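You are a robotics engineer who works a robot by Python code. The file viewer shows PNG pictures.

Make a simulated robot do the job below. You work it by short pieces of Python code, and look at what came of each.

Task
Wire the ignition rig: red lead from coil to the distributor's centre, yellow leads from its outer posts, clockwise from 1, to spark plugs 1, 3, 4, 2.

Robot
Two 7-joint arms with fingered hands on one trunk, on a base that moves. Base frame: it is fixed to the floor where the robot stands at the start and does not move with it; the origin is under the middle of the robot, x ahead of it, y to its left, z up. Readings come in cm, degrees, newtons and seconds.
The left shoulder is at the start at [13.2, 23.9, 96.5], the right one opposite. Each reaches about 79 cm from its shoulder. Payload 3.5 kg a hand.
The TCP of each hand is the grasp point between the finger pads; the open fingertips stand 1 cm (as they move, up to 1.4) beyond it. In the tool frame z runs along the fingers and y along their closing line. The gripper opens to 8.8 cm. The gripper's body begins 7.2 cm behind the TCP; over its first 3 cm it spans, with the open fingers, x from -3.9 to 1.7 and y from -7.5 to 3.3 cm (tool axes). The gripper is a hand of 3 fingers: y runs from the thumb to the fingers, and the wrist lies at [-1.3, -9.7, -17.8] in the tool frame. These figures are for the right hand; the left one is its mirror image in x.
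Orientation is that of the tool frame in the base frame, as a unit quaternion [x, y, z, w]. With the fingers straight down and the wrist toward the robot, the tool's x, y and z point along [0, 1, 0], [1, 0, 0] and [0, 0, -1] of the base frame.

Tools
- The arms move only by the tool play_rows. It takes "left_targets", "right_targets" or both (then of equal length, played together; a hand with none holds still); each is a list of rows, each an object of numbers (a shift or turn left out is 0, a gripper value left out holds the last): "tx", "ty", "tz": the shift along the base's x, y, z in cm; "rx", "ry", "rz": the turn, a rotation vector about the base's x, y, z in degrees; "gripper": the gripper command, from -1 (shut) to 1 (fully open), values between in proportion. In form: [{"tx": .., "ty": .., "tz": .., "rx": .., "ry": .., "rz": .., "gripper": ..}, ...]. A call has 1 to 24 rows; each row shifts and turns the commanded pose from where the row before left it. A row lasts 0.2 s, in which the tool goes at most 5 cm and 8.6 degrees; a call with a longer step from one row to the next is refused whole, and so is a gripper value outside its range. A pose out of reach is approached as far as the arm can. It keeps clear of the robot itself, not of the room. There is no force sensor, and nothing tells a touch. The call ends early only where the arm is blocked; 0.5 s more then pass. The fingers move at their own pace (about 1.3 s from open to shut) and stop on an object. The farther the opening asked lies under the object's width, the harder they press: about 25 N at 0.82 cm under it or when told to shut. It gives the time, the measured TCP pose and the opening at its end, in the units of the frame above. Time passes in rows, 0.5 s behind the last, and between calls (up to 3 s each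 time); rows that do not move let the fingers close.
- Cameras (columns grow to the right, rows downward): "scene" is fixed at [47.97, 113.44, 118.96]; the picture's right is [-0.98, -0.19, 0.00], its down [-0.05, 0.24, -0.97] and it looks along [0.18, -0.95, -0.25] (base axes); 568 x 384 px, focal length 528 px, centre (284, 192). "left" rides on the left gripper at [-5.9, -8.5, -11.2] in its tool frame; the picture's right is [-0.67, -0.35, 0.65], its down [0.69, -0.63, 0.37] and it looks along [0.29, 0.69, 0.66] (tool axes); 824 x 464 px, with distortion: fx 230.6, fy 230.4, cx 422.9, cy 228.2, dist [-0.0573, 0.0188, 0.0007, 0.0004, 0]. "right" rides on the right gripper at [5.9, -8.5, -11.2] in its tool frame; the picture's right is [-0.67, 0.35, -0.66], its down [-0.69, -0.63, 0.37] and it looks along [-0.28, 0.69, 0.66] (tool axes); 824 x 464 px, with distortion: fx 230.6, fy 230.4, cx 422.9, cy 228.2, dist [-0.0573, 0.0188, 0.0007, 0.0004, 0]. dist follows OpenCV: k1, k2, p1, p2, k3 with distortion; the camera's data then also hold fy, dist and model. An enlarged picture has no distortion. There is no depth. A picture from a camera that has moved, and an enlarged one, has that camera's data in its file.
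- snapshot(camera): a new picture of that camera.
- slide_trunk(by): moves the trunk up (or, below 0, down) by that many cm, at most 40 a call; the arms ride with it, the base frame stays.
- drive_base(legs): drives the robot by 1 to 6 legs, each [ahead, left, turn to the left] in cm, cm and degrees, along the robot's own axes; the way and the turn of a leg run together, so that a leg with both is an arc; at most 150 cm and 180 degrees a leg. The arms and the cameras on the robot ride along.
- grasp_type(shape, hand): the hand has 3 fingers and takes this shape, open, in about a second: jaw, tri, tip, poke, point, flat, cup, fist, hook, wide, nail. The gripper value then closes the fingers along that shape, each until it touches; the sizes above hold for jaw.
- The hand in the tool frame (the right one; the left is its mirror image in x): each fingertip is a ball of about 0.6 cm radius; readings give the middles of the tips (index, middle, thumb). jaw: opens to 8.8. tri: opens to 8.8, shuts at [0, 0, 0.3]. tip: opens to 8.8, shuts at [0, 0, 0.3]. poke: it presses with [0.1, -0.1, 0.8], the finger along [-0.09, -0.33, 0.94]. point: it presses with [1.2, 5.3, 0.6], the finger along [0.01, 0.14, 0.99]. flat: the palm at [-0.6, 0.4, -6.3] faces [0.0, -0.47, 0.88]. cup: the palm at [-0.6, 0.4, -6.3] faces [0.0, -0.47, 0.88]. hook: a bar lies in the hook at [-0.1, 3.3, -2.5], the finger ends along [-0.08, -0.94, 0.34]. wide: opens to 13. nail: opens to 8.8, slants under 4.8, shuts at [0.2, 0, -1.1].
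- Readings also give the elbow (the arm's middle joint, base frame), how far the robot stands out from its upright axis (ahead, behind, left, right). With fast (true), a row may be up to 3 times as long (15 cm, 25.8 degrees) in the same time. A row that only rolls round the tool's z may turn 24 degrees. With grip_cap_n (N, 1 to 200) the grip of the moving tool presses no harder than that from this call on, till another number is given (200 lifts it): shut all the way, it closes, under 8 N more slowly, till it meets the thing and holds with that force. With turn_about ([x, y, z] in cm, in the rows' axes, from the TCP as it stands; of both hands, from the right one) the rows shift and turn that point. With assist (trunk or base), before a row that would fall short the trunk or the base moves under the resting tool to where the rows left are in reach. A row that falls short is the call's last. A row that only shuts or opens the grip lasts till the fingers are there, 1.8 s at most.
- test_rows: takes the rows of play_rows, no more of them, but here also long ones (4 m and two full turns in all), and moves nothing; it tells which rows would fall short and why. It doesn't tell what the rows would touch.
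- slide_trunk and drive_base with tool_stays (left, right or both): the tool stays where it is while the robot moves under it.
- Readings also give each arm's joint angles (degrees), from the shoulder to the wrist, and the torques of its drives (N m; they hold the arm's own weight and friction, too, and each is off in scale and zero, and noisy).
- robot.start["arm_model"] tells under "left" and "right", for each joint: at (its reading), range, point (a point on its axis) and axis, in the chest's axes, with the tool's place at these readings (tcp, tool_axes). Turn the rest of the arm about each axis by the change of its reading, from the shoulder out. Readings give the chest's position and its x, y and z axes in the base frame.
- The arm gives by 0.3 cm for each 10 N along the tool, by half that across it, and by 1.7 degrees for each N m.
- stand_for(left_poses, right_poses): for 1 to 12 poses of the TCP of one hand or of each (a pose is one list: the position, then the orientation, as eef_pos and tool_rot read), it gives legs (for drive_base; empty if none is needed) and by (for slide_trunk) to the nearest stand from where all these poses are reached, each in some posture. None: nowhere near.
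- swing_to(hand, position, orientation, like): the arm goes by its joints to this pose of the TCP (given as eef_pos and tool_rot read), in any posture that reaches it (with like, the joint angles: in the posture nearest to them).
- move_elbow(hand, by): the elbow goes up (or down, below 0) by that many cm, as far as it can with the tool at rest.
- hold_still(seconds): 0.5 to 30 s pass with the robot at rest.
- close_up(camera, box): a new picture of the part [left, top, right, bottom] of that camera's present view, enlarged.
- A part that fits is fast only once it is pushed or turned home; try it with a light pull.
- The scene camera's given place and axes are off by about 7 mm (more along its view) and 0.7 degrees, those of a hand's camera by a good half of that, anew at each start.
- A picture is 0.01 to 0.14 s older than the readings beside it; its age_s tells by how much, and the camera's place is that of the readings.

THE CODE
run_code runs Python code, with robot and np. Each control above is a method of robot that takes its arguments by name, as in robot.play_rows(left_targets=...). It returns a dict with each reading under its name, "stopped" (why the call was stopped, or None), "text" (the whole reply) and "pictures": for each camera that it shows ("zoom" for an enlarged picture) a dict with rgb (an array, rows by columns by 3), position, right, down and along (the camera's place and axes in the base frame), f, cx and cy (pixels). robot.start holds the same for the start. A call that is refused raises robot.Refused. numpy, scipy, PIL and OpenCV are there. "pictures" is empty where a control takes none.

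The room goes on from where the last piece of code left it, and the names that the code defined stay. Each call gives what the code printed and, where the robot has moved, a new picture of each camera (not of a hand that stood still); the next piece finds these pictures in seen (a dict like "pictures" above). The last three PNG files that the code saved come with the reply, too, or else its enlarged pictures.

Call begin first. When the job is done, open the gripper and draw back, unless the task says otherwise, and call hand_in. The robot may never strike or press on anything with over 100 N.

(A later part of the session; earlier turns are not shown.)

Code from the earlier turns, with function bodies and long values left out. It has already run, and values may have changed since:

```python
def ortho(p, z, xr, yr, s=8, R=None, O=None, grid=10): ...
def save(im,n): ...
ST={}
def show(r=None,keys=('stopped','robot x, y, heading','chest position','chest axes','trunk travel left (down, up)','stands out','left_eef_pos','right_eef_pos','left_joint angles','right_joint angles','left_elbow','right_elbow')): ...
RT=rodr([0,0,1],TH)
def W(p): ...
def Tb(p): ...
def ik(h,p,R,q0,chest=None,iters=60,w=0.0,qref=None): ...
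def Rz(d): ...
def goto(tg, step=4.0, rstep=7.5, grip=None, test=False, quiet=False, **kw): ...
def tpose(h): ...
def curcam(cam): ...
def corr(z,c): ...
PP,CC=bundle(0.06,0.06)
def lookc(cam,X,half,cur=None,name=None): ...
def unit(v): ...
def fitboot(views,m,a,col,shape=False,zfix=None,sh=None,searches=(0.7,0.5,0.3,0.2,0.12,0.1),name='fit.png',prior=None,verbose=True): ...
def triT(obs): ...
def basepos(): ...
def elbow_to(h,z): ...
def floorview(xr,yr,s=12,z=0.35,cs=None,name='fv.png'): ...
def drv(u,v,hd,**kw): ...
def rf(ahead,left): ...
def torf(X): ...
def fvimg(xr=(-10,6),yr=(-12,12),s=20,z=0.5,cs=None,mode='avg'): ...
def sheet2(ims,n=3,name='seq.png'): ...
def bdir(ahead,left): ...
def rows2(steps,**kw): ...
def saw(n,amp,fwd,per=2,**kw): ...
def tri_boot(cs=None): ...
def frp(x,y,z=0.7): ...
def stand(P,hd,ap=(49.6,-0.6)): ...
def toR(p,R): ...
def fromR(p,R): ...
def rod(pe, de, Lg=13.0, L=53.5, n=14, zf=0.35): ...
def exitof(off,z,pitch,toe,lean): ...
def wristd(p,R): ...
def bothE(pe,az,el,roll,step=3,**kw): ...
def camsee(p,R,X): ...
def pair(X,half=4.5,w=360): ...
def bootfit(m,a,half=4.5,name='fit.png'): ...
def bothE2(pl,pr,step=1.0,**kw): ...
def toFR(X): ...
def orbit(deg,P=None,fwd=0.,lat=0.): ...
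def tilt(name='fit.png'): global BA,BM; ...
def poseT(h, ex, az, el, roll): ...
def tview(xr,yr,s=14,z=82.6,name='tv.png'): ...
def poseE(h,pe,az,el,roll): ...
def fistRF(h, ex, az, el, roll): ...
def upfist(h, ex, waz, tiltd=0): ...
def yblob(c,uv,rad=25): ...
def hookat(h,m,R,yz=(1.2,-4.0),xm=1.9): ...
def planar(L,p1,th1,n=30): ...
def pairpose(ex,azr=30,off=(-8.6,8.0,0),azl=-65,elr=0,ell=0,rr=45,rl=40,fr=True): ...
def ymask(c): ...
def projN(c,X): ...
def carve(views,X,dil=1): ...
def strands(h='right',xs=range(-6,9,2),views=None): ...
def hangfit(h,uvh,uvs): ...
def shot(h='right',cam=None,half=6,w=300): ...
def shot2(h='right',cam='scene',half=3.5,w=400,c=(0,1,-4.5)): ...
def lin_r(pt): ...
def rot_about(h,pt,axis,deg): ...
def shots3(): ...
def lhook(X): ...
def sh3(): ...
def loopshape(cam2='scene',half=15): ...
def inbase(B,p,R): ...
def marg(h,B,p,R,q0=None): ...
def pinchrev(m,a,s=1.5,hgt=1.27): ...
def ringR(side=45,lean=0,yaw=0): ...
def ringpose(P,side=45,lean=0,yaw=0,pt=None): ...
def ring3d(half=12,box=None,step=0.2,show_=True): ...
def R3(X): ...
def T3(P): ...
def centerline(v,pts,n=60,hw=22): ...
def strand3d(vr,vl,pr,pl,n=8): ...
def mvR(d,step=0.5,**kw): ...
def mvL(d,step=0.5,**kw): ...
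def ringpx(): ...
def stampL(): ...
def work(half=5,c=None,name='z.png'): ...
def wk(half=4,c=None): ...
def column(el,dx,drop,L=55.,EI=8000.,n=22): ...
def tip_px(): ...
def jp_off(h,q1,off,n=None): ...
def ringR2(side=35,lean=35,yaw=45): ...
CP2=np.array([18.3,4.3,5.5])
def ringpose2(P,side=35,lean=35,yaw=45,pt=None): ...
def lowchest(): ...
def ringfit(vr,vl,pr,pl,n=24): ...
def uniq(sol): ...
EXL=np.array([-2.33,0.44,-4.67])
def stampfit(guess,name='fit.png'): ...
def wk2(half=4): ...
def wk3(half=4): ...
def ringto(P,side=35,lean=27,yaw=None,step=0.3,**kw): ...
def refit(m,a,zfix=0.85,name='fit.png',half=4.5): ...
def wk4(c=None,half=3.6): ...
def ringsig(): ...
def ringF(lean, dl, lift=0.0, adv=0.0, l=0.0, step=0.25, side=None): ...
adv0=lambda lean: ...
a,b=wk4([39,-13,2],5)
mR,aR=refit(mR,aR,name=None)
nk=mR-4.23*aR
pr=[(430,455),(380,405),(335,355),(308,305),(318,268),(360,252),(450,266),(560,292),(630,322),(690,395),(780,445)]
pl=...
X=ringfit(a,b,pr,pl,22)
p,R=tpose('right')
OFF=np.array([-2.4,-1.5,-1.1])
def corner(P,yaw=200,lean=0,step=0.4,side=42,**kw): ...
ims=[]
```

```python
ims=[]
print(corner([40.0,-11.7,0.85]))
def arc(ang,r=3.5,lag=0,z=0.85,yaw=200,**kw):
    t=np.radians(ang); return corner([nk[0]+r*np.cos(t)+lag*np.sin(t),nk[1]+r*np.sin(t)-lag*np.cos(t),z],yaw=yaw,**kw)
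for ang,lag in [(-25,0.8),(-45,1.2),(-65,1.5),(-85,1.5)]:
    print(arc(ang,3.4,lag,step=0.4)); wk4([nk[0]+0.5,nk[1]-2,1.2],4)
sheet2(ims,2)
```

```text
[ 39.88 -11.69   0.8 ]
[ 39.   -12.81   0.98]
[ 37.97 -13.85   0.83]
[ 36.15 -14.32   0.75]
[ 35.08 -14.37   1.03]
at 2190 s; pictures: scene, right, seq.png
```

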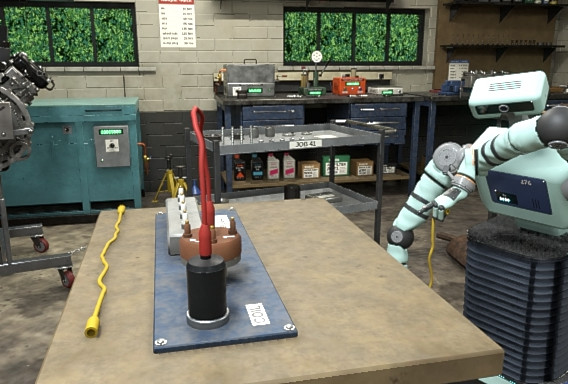

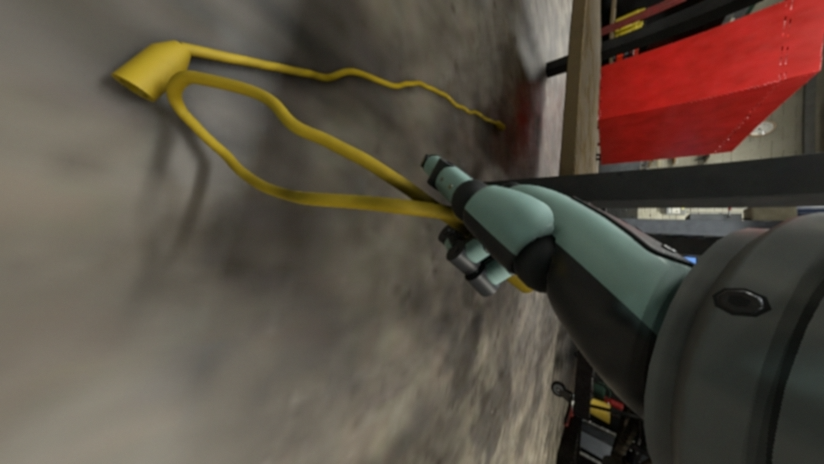

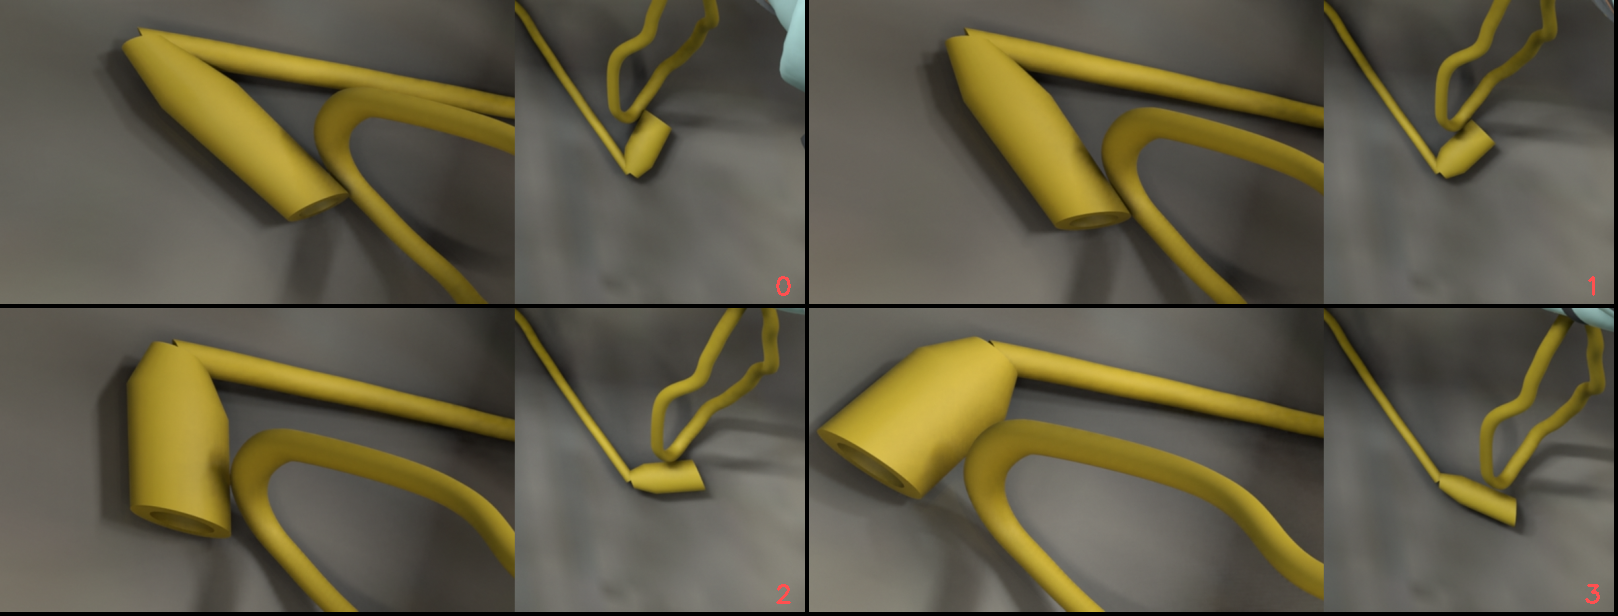

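```python
print(corner([35.6,-14.4,3.2],step=0.5))
mR,aR=refit(nk+4.23*np.array([np.cos(np.radians(-143)),np.sin(np.radians(-143)),0]),[np.cos(np.radians(-143)),np.sin(np.radians(-143)),0],name=None); nk=mR-4.23*aR
ims=[]; cc=[nk[0]-1,nk[1]-0.8,1.5]
PC=np.array([nk[0]+0.55,nk[1]+0.8])
print(corner([PC[0],PC[1],3.0],yaw=185,step=0.5)); robot.hold_still(seconds=1.5); wk4(cc,3.5)
print(corner([PC[0],PC[1],2.0],yaw=185)); wk4(cc,3.5)
sheet2(ims,2)
```

```text
[ 35.66 -14.32   3.13]
mouth [ 33.62 -13.7    0.84] axis [-0.65 -0.76  0.  ] neck [ 36.37 -10.49   0.84]
[36.99 -9.77  3.02]
[37.02 -9.65  2.06]
at 2196 s; pictures: scene, right, seq.png
```

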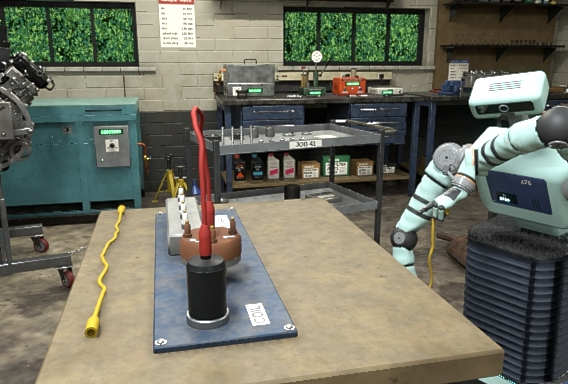

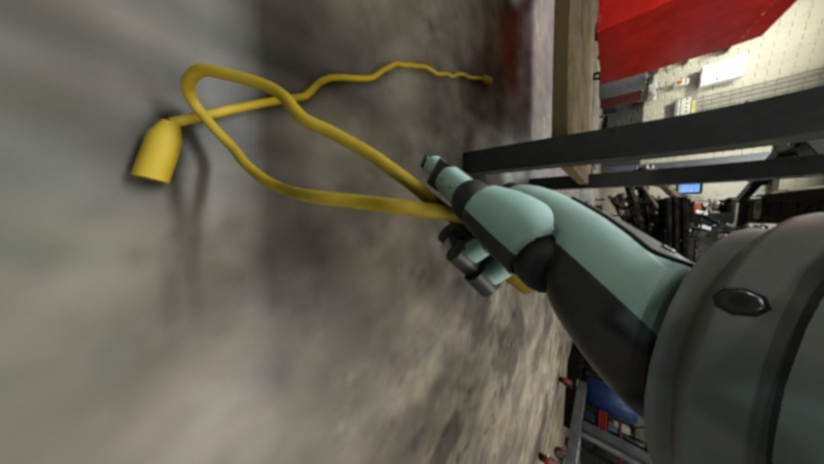

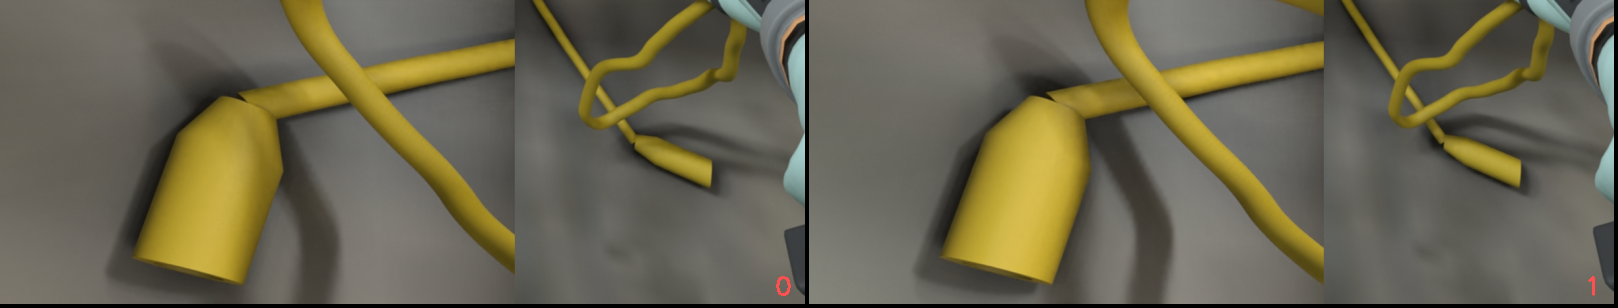

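```python
ims=[]
PC=np.array([nk[0]-0.1,nk[1]+0.4])
print(corner([PC[0],PC[1],2.0],yaw=185)); robot.hold_still(seconds=1)
for zz in [1.4,0.9,0.4,-0.1]:
    print(corner([PC[0],PC[1],zz],yaw=185,step=0.25)); wk4(cc,3.5)
sheet2(ims,2)
```

```text
[36.13 -9.98  1.97]
[ 36.26 -10.13   1.46]
[ 36.07 -10.18   0.91]
[ 36.34 -10.05   0.28]
[ 36.44 -10.17  -0.2 ]
at 2202 s; pictures: scene, right, seq.png
```

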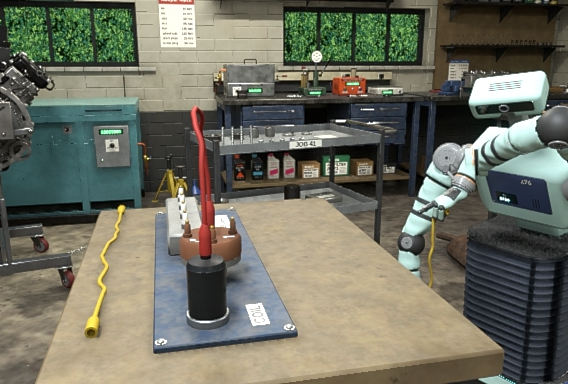

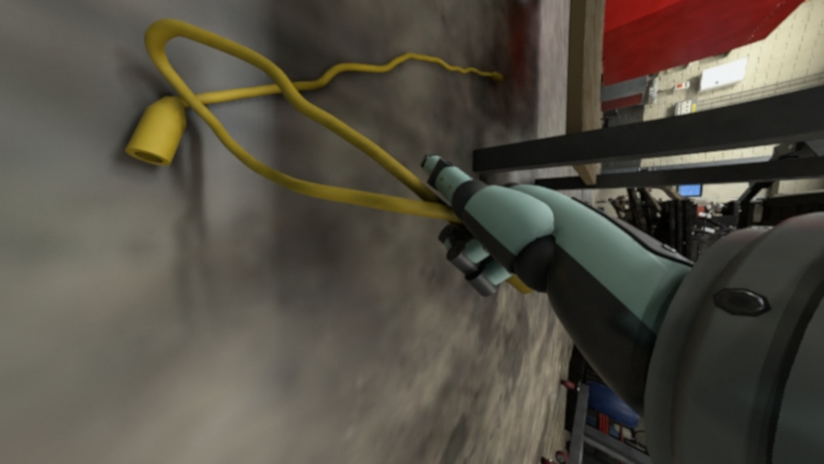

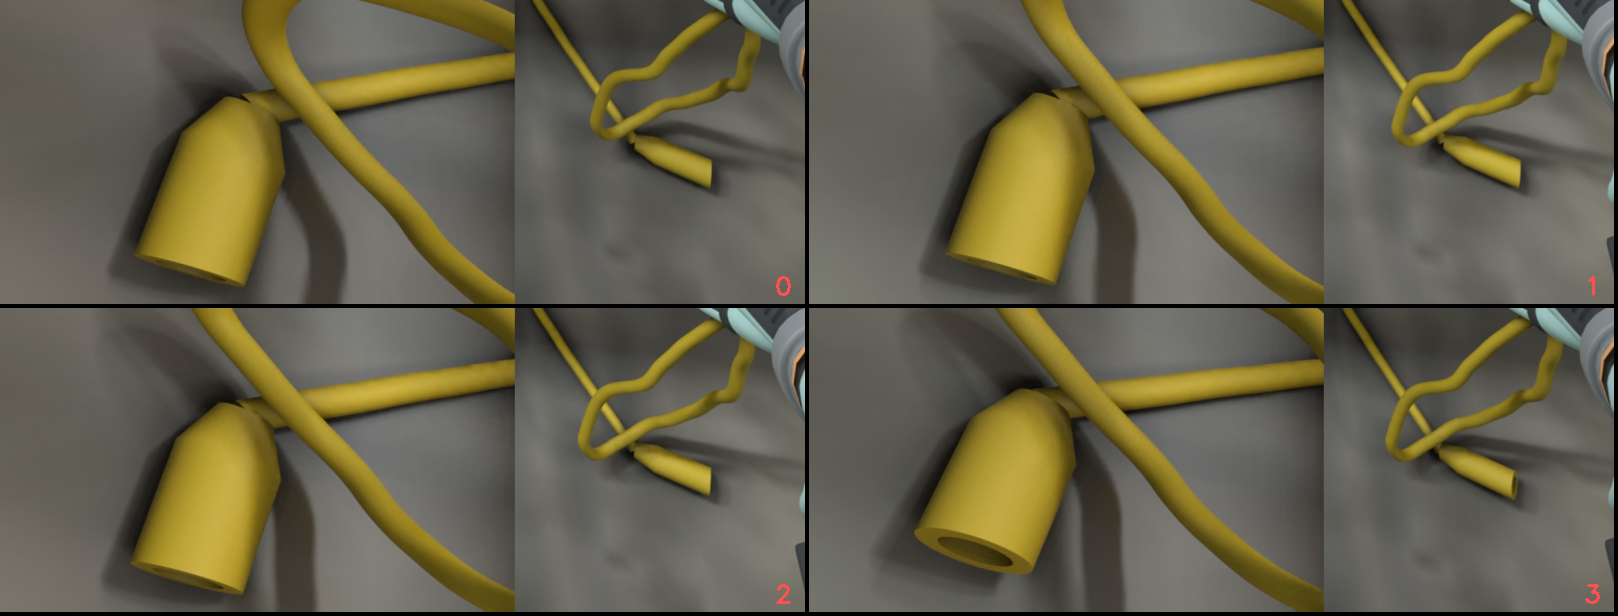

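```python
def fit2(m,a,half=3.2,cams=('right',),name=None):
    M=Rz(basepos()[2]); Z=[lookc(k,T3(np.array(m)-1.6*np.array(a)),half) for k in cams]
    m_,a_=fitboot(Z,T3(m),M@unit(np.array(a,float)),'y',searches=(0.7,0.5,0.3,0.2,0.12,0.1),name=name,verbose=False)
    m=R3(m_); a=M.T@a_; print('mouth',m,'axis',a,'tilt %.0f'%np.degrees(np.arcsin(a[2])),'neck',m-4.23*a); return m,a
m2,a2=fit2(mR+[0,0,0.7],aR+[0,0,0.25],cams=('right','left'))
ims=[]
for zz,dy in [(-0.6,-0.3),(-1.1,-0.7)]:
    print(corner([PC[0],PC[1]+dy,zz],yaw=185,step=0.25)); wk4(cc,3.5); m2,a2=fit2(m2,a2,cams=('right','left'),name='fit.png')
sheet2(ims,2)
```

```text
mouth [ 33.57 -13.19   1.92] axis [-0.62 -0.71  0.33] tilt 19 neck [ 36.18 -10.17   0.51]
[ 36.21 -10.23  -0.55]
mouth [ 33.65 -13.05   1.56] axis [-0.54 -0.69  0.49] tilt 29 neck [ 35.94 -10.15  -0.5 ]
[ 36.3  -10.79  -1.05]
mouth [ 33.74 -13.     2.27] axis [-0.52 -0.67  0.54] tilt 33 neck [ 35.92 -10.18  -0.01]
at 2208 s; pictures: scene, right, fit.png, seq.png
```

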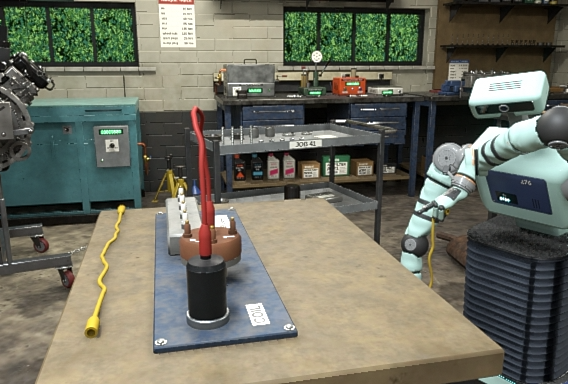

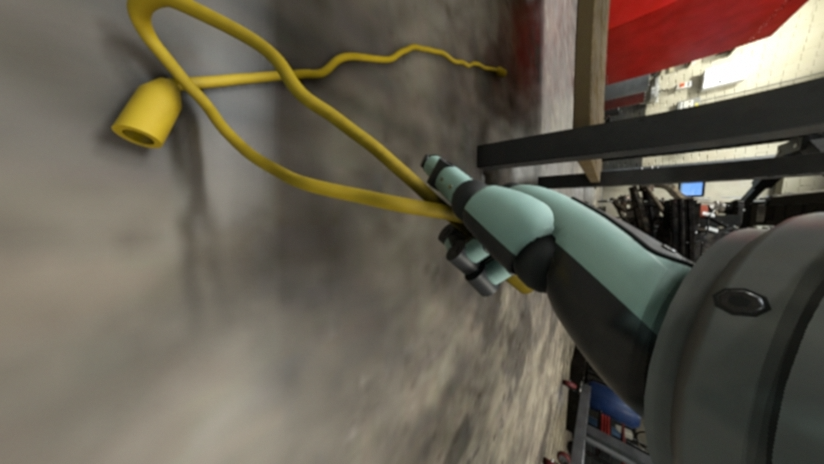

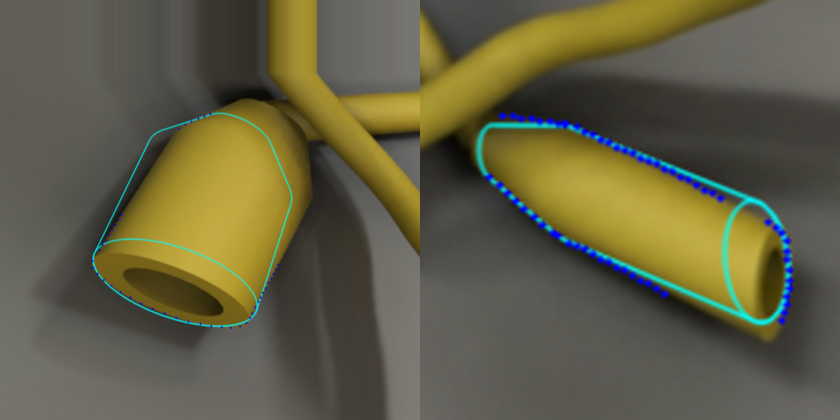

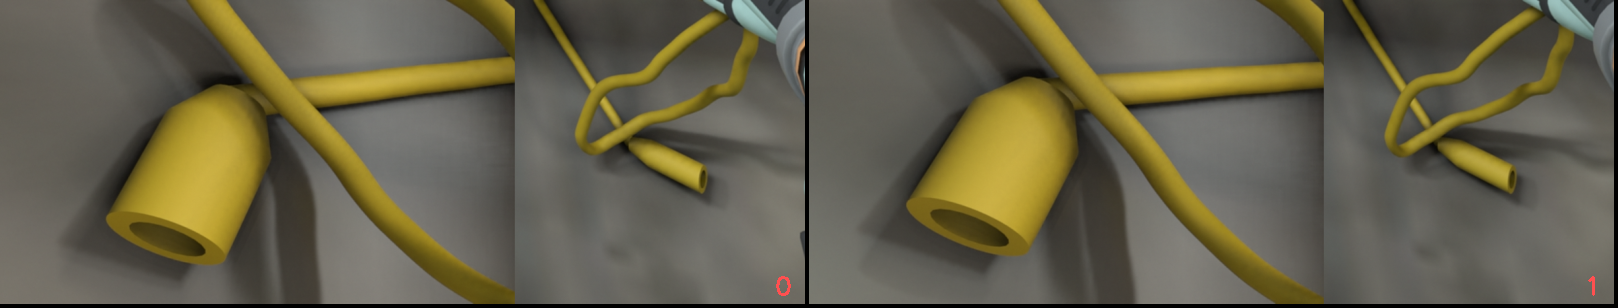

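```python
print(corner([PC[0],PC[1],1.0],yaw=185,step=0.4)); print(corner([PC[0],PC[1],3.2],yaw=185,step=0.5))
print(corner([36.5,-15,3.2],yaw=185,step=0.7))
mR,aR=refit(mR,aR,name=None); nk=mR-4.23*aR
ims=[]
print(arc(-88,3.4,0,z=0.85,yaw=185))
for ang in [-115,-135,-155,-172]:
    print(arc(ang,3.3,0.3,step=0.4,yaw=185),ST['stopped']); wk4([nk[0]-2,nk[1]-1,1.2],4)
sheet2(ims,2)
```

```text
[ 36.22 -10.35   1.06]
[36.28 -9.83  3.03]
[ 36.45 -14.9    3.54]
mouth [ 33.68 -13.58   0.84] axis [-0.65 -0.76  0.  ] neck [ 36.43 -10.37   0.83]
[ 36.54 -13.86   0.72]
[ 34.76 -13.29   0.84] None
[ 33.82 -12.51   0.83] None
[ 33.19 -11.37   0.76] None
[ 33.41 -10.57   1.21] None
at 2223 s; pictures: scene, right, seq.png
```

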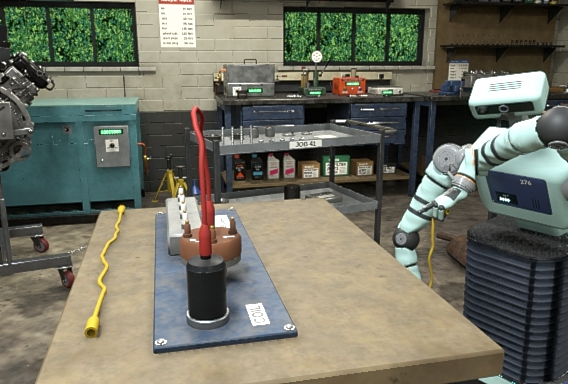

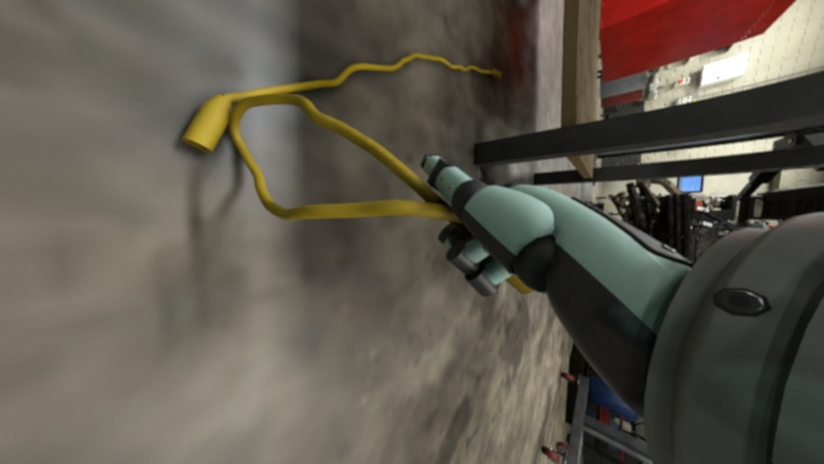

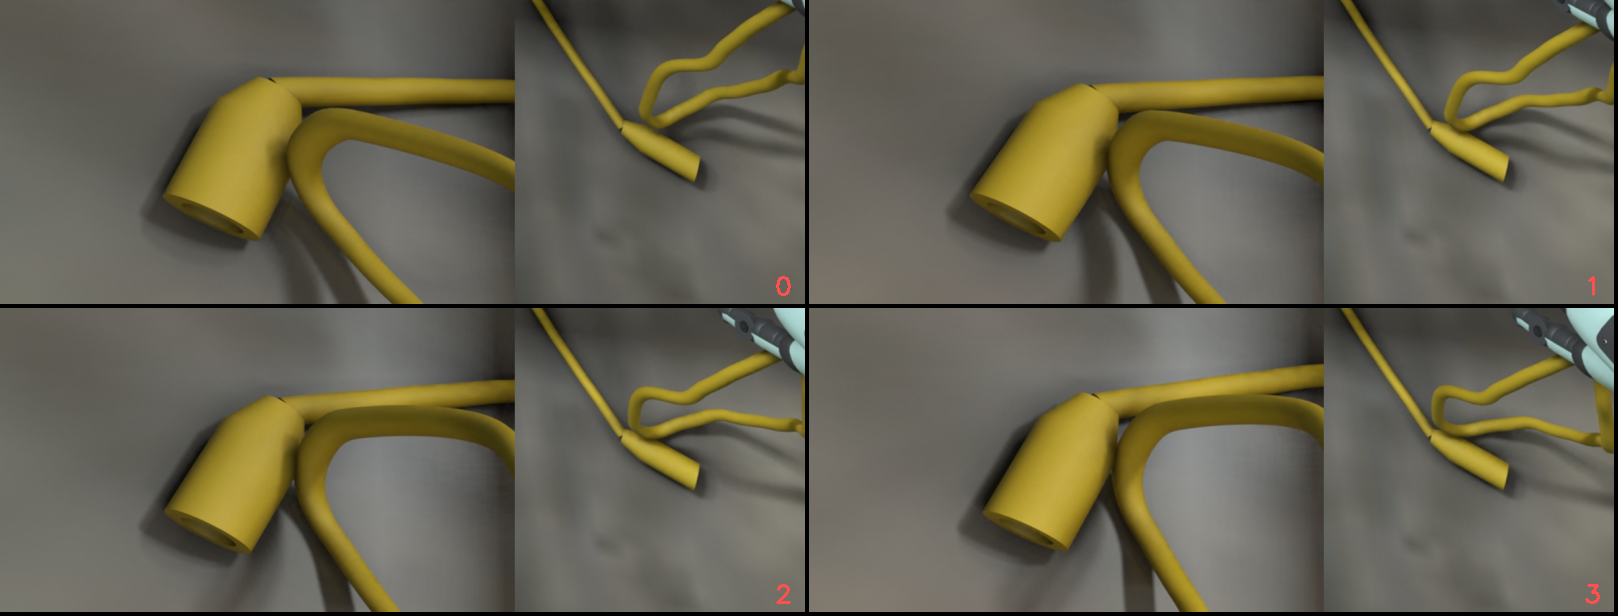

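```python
print(corner([36,-13,1.6],yaw=185,step=0.5)); print(corner([35.5,-15.5,3.5],yaw=185,step=0.5))
robot.hold_still(seconds=2)
mR,aR=refit(mR+[-0.3,0.3,0],aR,name=None); nk=mR-4.23*aR
a=lookc('right',T3([36,-15,3]),4); b=lookc('left',T3([36,-15,3]),4); save(np.hstack([a['rgb'],b['rgb']]),'z.png')
```

```text
[ 35.92 -12.93   1.4 ]
[ 35.37 -15.79   3.51]
mouth [ 32.74 -12.38   0.84] axis [-0.86 -0.5   0.  ] neck [ 36.4  -10.25   0.83]
at 2229 s; pictures: scene, right, z.png
```

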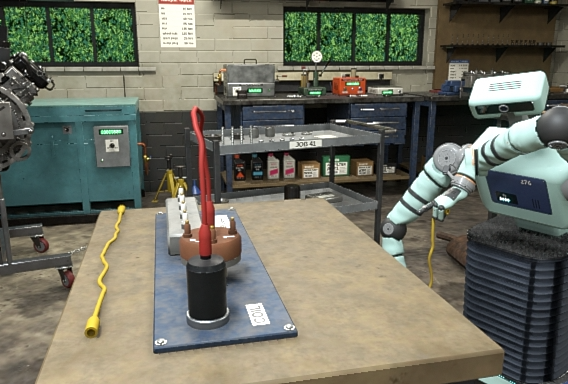

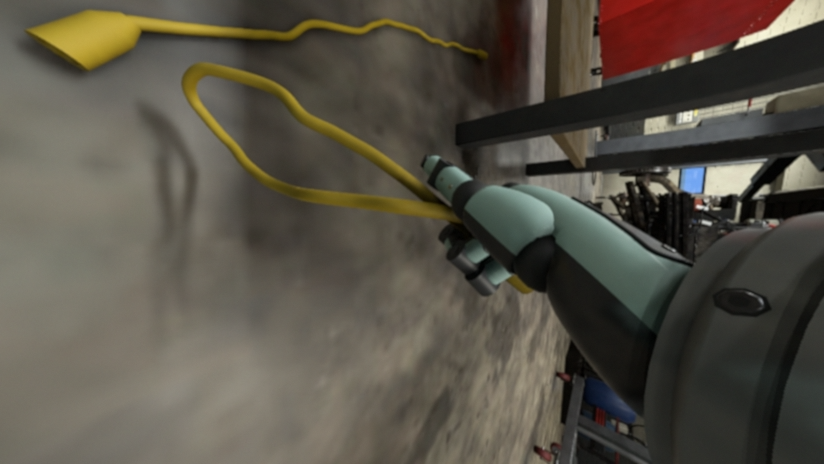

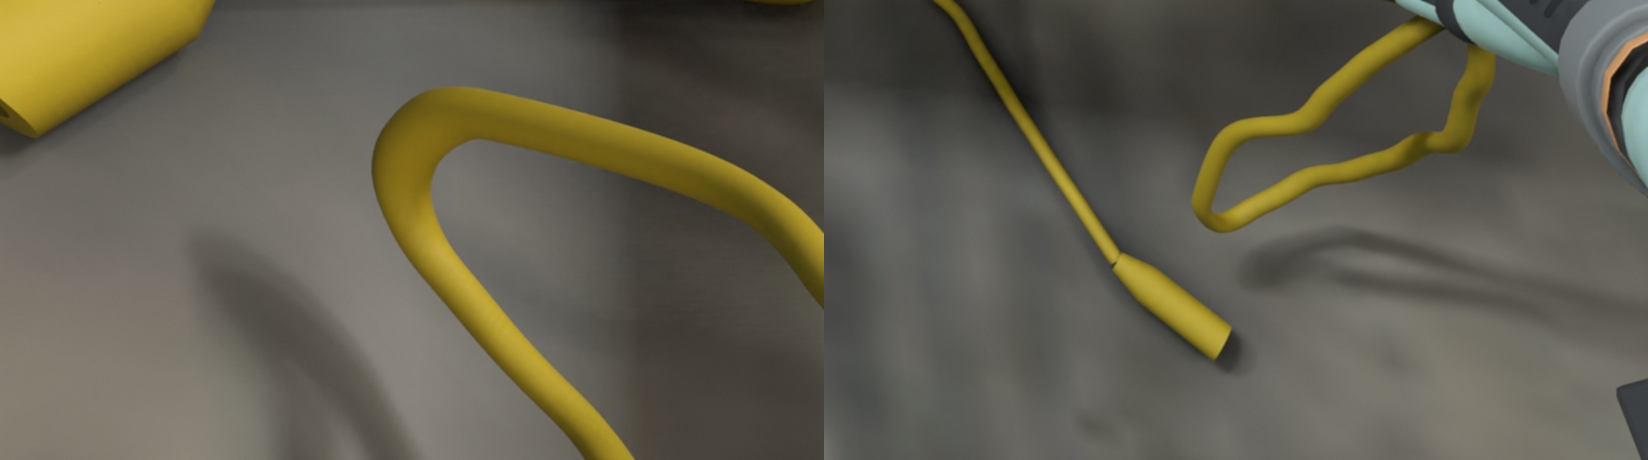

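```python
X,e=triT([(a,(402,185)),(b,(392,222))]); X=R3(X); print(X,e)
X2,e=triT([(a,(440,262)),(b,(412,214))]); print(R3(X2),e)
p,R=tpose('right'); N=R3(p+R@CP2); print(N, Rz(15)@(X-N))
```

```text
[ 36.52 -14.82   3.82] [0.11 0.11]
[ 36.56 -15.8    3.02] [0.15 0.15]
[ 38.07 -14.96   4.61] [-1.53 -0.27 -0.79]
at 2229 s; pictures: none, as the robot has not moved
```

```python
OFF=np.array([-1.45,-0.4,-1.35]); ims=[]
print(arc(-112,3.8,0,z=2.5,yaw=185,step=0.6)); print(arc(-115,3.7,0,z=1.05,yaw=185))
for ang in [-135,-152,-168,-180]:
    print(arc(ang,3.7,0.0,z=1.05,step=0.4,yaw=185),ST['stopped']); wk4([nk[0]-2,nk[1]-0.5,1.2],4)
sheet2(ims,2)
```

```text
[ 35.19 -13.64   2.52]
[ 34.76 -13.51   0.93]
[ 33.74 -12.89   1.14] None
[ 33.17 -12.06   0.75] None
[ 32.7  -11.07   1.31] None
[ 32.64 -10.16   0.86] None
at 2237 s; pictures: scene, right, seq.png
```

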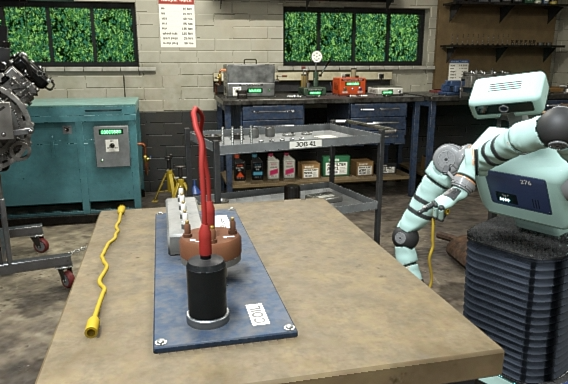

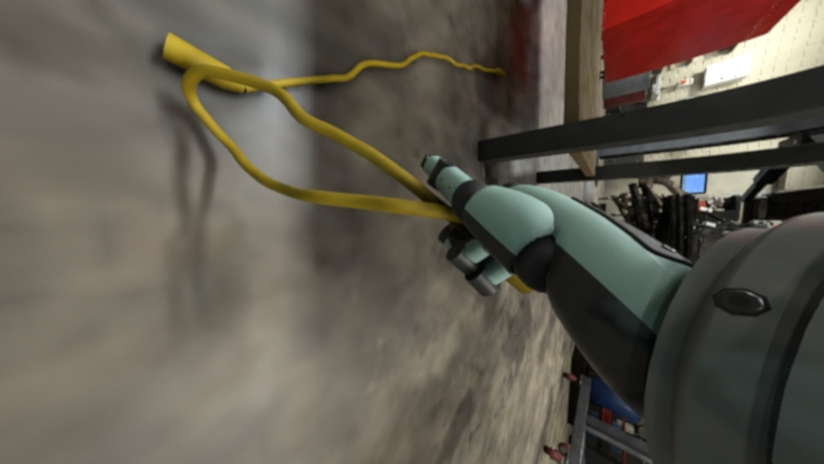

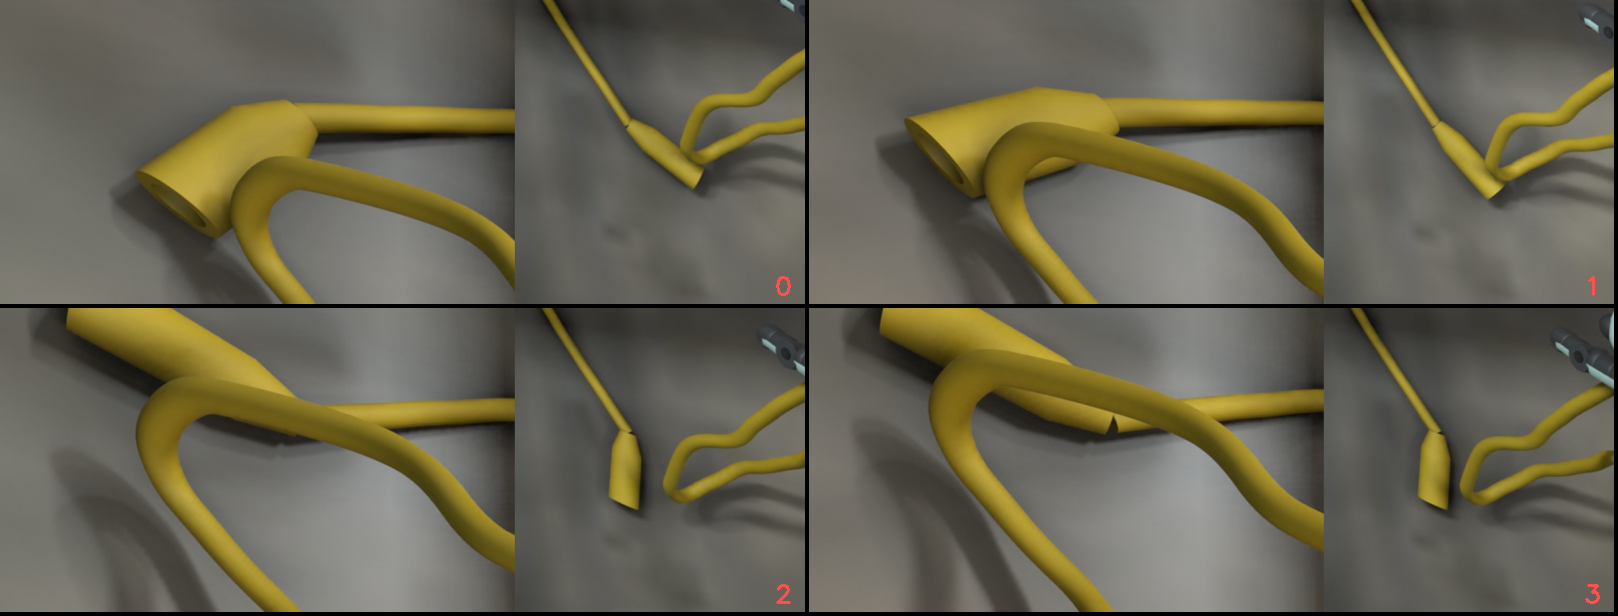

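```python
print(corner([34,-13,4],yaw=185,step=0.7))
t=np.radians(140); mR,aR=refit(nk+4.23*np.array([np.cos(t),np.sin(t),0]),[np.cos(t),np.sin(t),0],name=None); nk=mR-4.23*aR
NK=T3(nk); AT=Rz(basepos()[2])@aR; print(NK,AT,np.degrees(np.arctan2(aR[1],aR[0])))
print(corner([40,-24,10],yaw=185,step=1.5))
q=np.array([90,40,-70,125,80,-100,90.])
for ex,az,roll in [([44,4,62],-100,-40),([44,6,50],-100,-40),([44,15,35],-100,-40),([44,20,22],-100,-40),([44,20,22],-110,-30),([33,22,21],-90,-20),([34,24,20],-90,-25),([48,20,22],-110,-40),([50,18,24],-110,-45)]:
    p,R=fistRF('left',ex,az,-10,roll); q,e,pts=ik('left',W(p),RT@R,q,w=0.2); print(ex,az,roll,q.round(),round(e,2),'elb',R3(Tb(pts[3])).round(),'wrist',R3(p+R@np.array([1.3,-9.7,-17.8])).round(),'cam',R3(p+R@np.array([-5.9,-8.5,-11.2])).round())
```

```text
[ 34.04 -13.05   4.1 ]
mouth [33.2  -7.45  0.86] axis [-0.77  0.63 -0.  ] neck [ 36.48 -10.13   0.88]
[  8.4  -47.78   0.88] [-0.97  0.25 -0.  ] 140.71064779629836
[ 40.03 -23.9   10.  ]
[44, 4, 62] -100 -40 [ 104.   44.  -95.  140.   79. -128.  154.] 0.0 elb [47. 32. 82.] wrist [35.  7. 76.] cam [35.  1. 68.]
[44, 6, 50] -100 -40 [  26.   19.  -40.  125.   13. -106.   69.] 0.0 elb [17. 31. 57.] wrist [35.  9. 64.] cam [35.  3. 56.]
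[44, 15, 35] -100 -40 [ 21.  30. -38. 100.  -2. -63.  65.] 0.0 elb [15. 37. 59.] wrist [35. 18. 49.] cam [35. 12. 41.]
[44, 20, 22] -100 -40 [ 26.  20. -32.  60. -30. -28.  69.] 0.0 elb [18. 32. 57.] wrist [35. 23. 36.] cam [35. 17. 28.]
[44, 20, 22] -110 -30 [ 32.  27. -43.  62.  -0. -35.  51.] 0.0 elb [21. 34. 58.] wrist [37. 23. 37.] cam [35. 18. 29.]
[33, 22, 21] -90 -20 [ 15.  22. -32.  73.  -1. -51.  63.] 0.0 elb [12. 33. 58.] wrist [28. 23. 37.] cam [27. 17. 30.]
[34, 24, 20] -90 -25 [ 16.  22. -30.  68. -10. -41.  64.] 0.0 elb [12. 33. 58.] wrist [28. 25. 36.] cam [27. 19. 28.]
[48, 20, 22] -110 -40 [ 34.  22. -35.  52. -21. -19.  55.] 0.0 elb [22. 32. 58.] wrist [39. 25. 36.] cam [38. 19. 28.]
[50, 18, 24] -110 -45 [ 34.  20. -31.  55. -27. -18.  56.] 0.0 elb [22. 31. 57.] wrist [40. 23. 37.] cam [40. 17. 29.]
at 2241 s; pictures: scene, right, 3545_zoom.png
```

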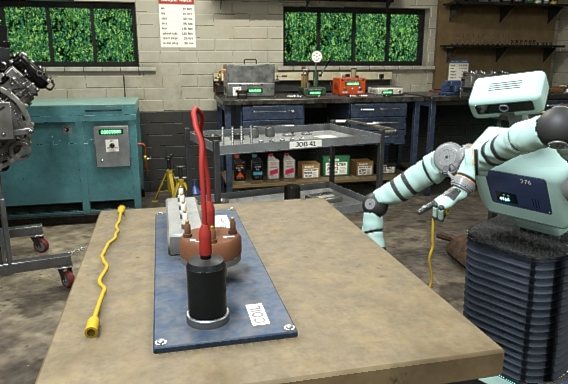

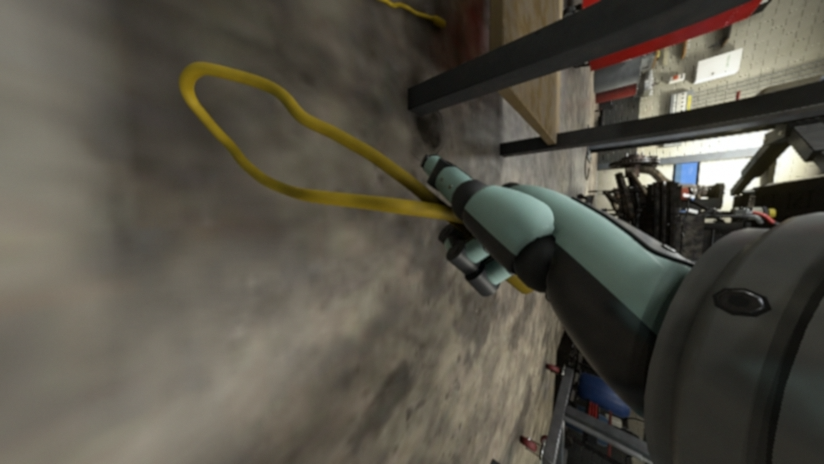

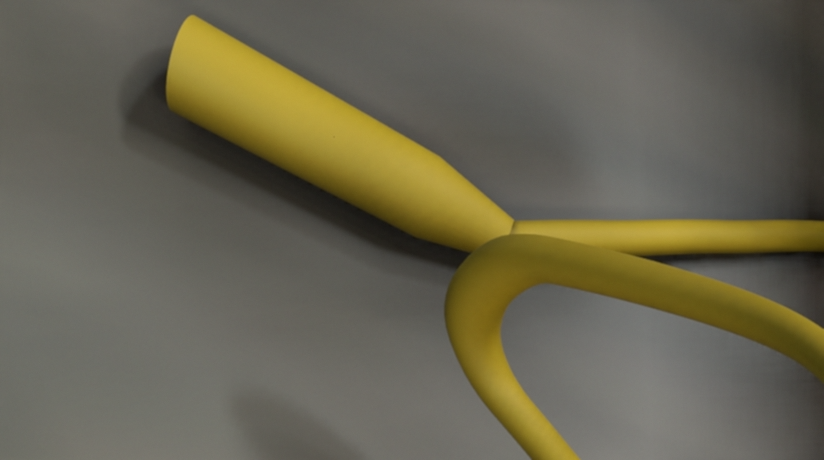

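```python
hh=basepos()[2]; BF=NK[:2]-(Rz(hh)@np.array([36.5,-19,0]))[:2]; print(BF)
pl,Rl=fistRF('left',[50,2,72],-100,-10,-40); goto({'left':(pl,Rl)},step=1.5,rstep=3)
elbow_to('left',84)
pl,Rl=fistRF('left',[46,6,63],-105,-10,-40); goto({'left':(pl,Rl)},step=1.0,rstep=3)
elbow_to('left',66)
B=BF+(Rz(hh)@np.array([31.2-46,-33-6,0]))[:2]; print(B)
r=drv(B[0],B[1],hh); robot.hold_still(seconds=8)
show()
```

```text
[-32.7 -45.7]
left at [ 14.37 -28.29  67.75] err [ 0.03 -0.04 -0.07] rot err 0.29 q [ 141.   47. -107.  134.   88.  -94.  139.] elb [  1.  -8. 100.] w 0.0
elbow None [ 0.24 -4.07 84.79] [105.9, 46.7, -70.7, 134.2, 100.4, -135.7, 142.0]
left at [  9.27 -26.25  58.9 ] err [-0.02 -0.08  0.08] rot err 0.17 q [  86.   51.  -76.  142.   74. -130.  132.] elb [-5. -2. 77.] w 0.0
elbow None [-10.73  -5.79  66.17] [62.4, 39.6, -51.8, 141.1, 73.3, -147.4, 118.8]
[-29.92 -87.32]
base [-29.9 -87.7  24.4] None
stopped None
robot x, y, heading [7.57, -92.32, 47.9]
chest position [16.04, -82.48, 88.58]
chest axes [[0.5726, 0.6399, -0.5125], [-0.7449, 0.6672, 0.0008], [0.3425, 0.3813, 0.8587]]
trunk travel left (down, up) [-0.1, 45.3]
stands out [49.8, 25.2, 43.0, 52.4]
left_eef_pos [31.59, -51.76, 58.94]
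right_eef_pos [65.0, -86.13, 24.09]
left_joint angles [62.5, 39.5, -52.2, 141.1, 73.3, -148.0, 119.3]
right_joint angles [54.4, 58.8, -94.7, 80.8, 3.3, -50.3, 105.1]
left_elbow [4.9, -40.9, 65.91]
right_elbow [61.43, -99.49, 69.08]
at 2260 s; pictures: scene, right, left
```

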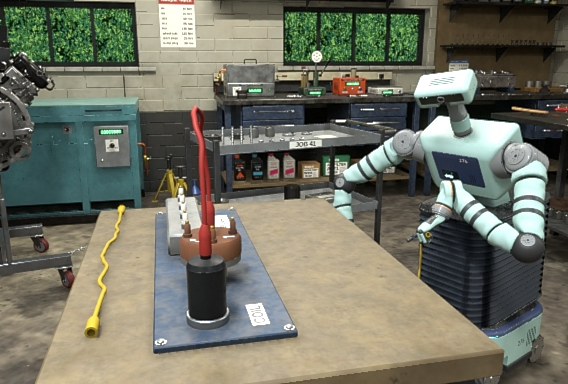

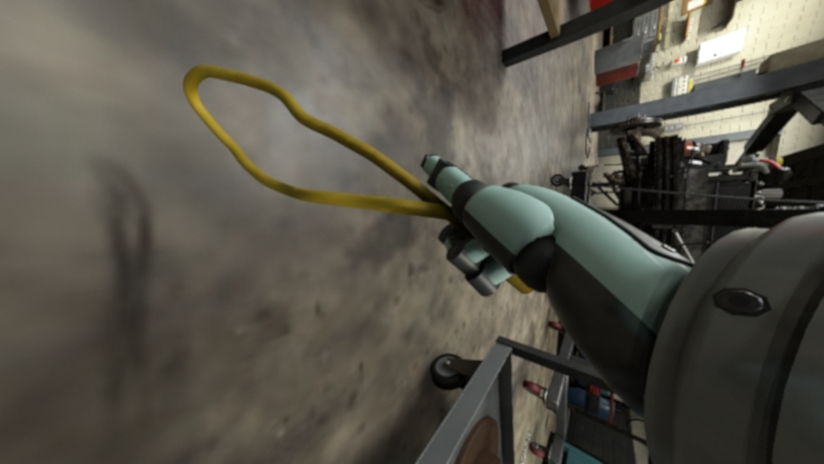

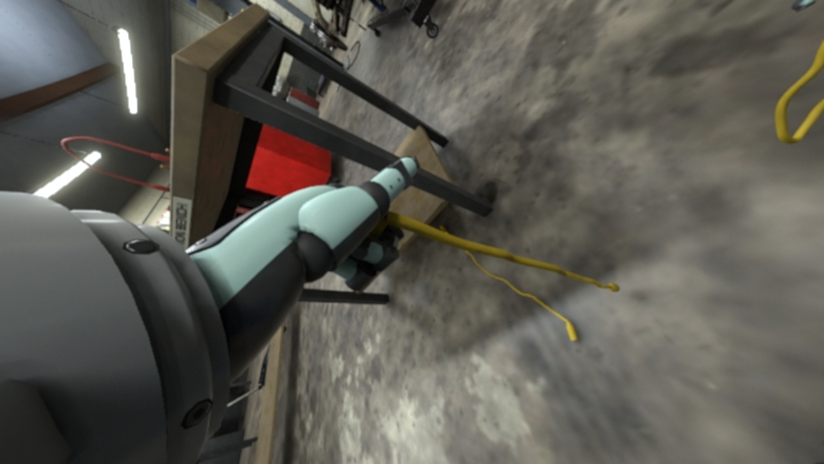

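```python
def lf(ex,az=-100,el=-10,roll=-40,step=1.2,**kw):
    pl,Rl=fistRF('left',ex,az,el,roll); goto({'left':(pl,Rl)},step=step,rstep=3,quiet=True,**kw)
    p,R=tpose('left'); print('L',R3(p+R@EXL),np.round(ST['left_joint angles']),ST['stopped'])
def side_(dy,dx=0,**kw):
    u,v,h=basepos(); d=Rz(h)@np.array([dx,dy,0.]); return drv(u+d[0],v+d[1],hh,**kw)
lf([46,6,57.5],-103,step=0.6); lf([46,13,53]); lf([46,24,47]); lf([46,24,41])
side_(11); lf([46,24,32]); side_(10); lf([45,24,23],roll=-35); side_(8)
u,v,h=basepos(); print(torf(np.r_[BF,0]))
```

```text
L [46.08  5.89 57.63] [  60.   41.  -60.  134.   54. -131.  111.] None
L [45.91 12.97 53.06] [  54.   56.  -64.  134.   40. -109.  107.] None
L [46.   24.08 46.93] [ 47.  74. -67. 126.  19. -74. 101.] None
L [45.94 23.86 41.01] [ 46.  66. -70. 114.  11. -67. 101.] None
base [-34.  -77.3  25. ] None
L [46.16 24.14 31.93] [ 44.  55. -72.  92.  -2. -54. 103.] None
base [-38.5 -68.1  24.4] None
L [45.16 24.1  22.96] [ 45.  41. -75.  66.  -8. -41. 103.] None
base [-41.5 -61.2  24.4] None
[14.37 10.49]
at 2281 s; pictures: scene, right, left
```

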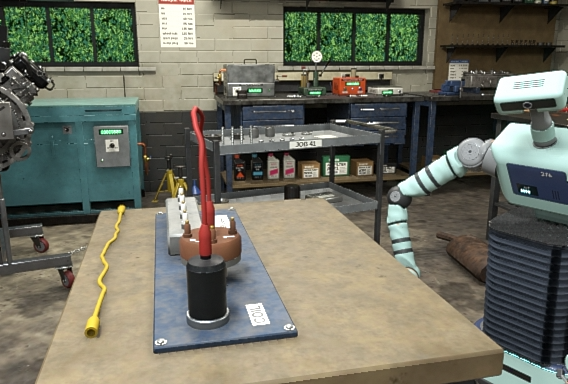

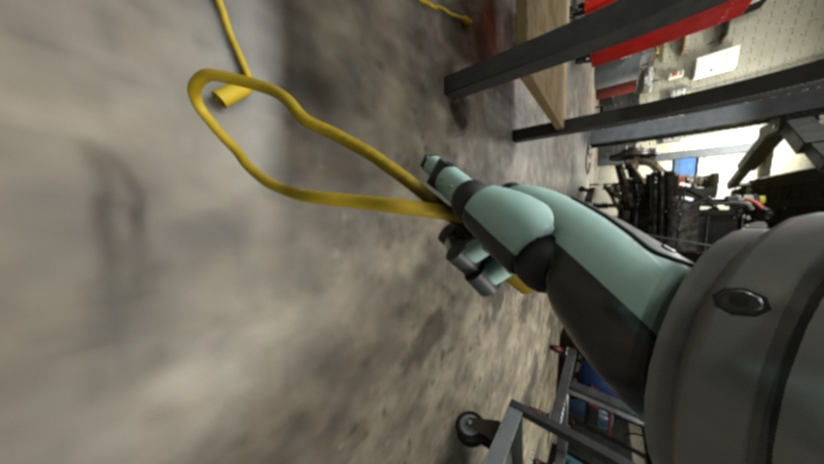

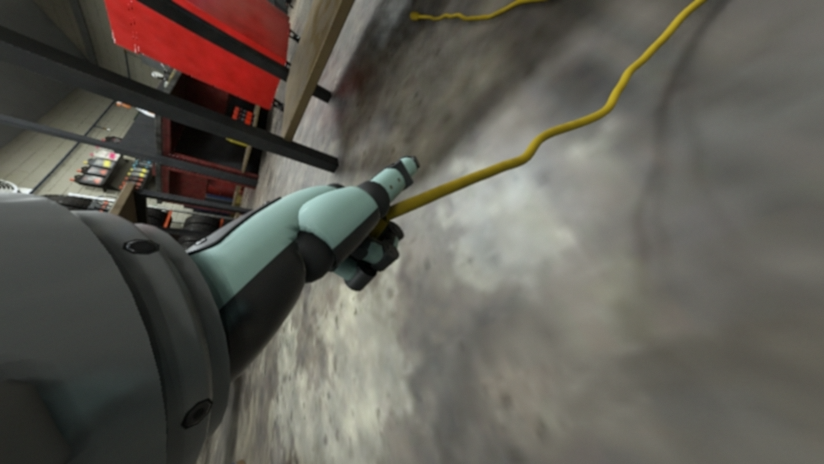

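```python
for ex,az,el,roll in [([45,22,22],-100,30,-35),([32,22,22],-90,30,-20),([48,20,24],-110,30,-40)]:
    p,R=fistRF('left',ex,az,el,roll); q,e,pts=ik('left',W(p),RT@R,ST['left_joint angles'],w=0.2); print(ex,q.round(),round(e,2),'wrist',R3(p+R@np.array([1.3,-9.7,-17.8])).round(),'cam',R3(p+R@np.array([-5.9,-8.5,-11.2])).round())
lf([45,24,23],az=-100,el=30,roll=-35)
print(corner([42,-14,10],yaw=185,step=1.5))
def floormap(xr=(25,60),yr=(-35,25),s=14,z=0.5,cams=('right','left'),name='z.png',grid=5):
    u0,v0,h0=basepos(); o=[]
    for k in cams:
        c=corr(curcam(k),CC[k]); o.append(ortho(c,z,xr,yr,s,R=RT@Rz(h0),O=W([u0,v0,0]),grid=grid))
    save(np.vstack(o),name)
floormap(xr=(35,65))
```

```text
[45, 22, 22] [ 44.  23. -46.  21. -34.  36.  81.] 0.0 wrist [38. 34. 32.] cam [37. 24. 30.]
[32, 22, 22] [ 31.  40. -69.  57.   3.  11.  81.] 0.0 wrist [27. 33. 34.] cam [26. 24. 32.]
[48, 20, 24] [ 49.  22. -49.  18. -35.  42.  77.] 0.0 wrist [42. 33. 34.] cam [40. 23. 32.]
L [45.2  24.06 23.02] [ 40.  29. -47.  32. -34.  32.  87.] None
[ 42.11 -14.04  10.08]
at 2286 s; pictures: scene, right, left, z.png
```

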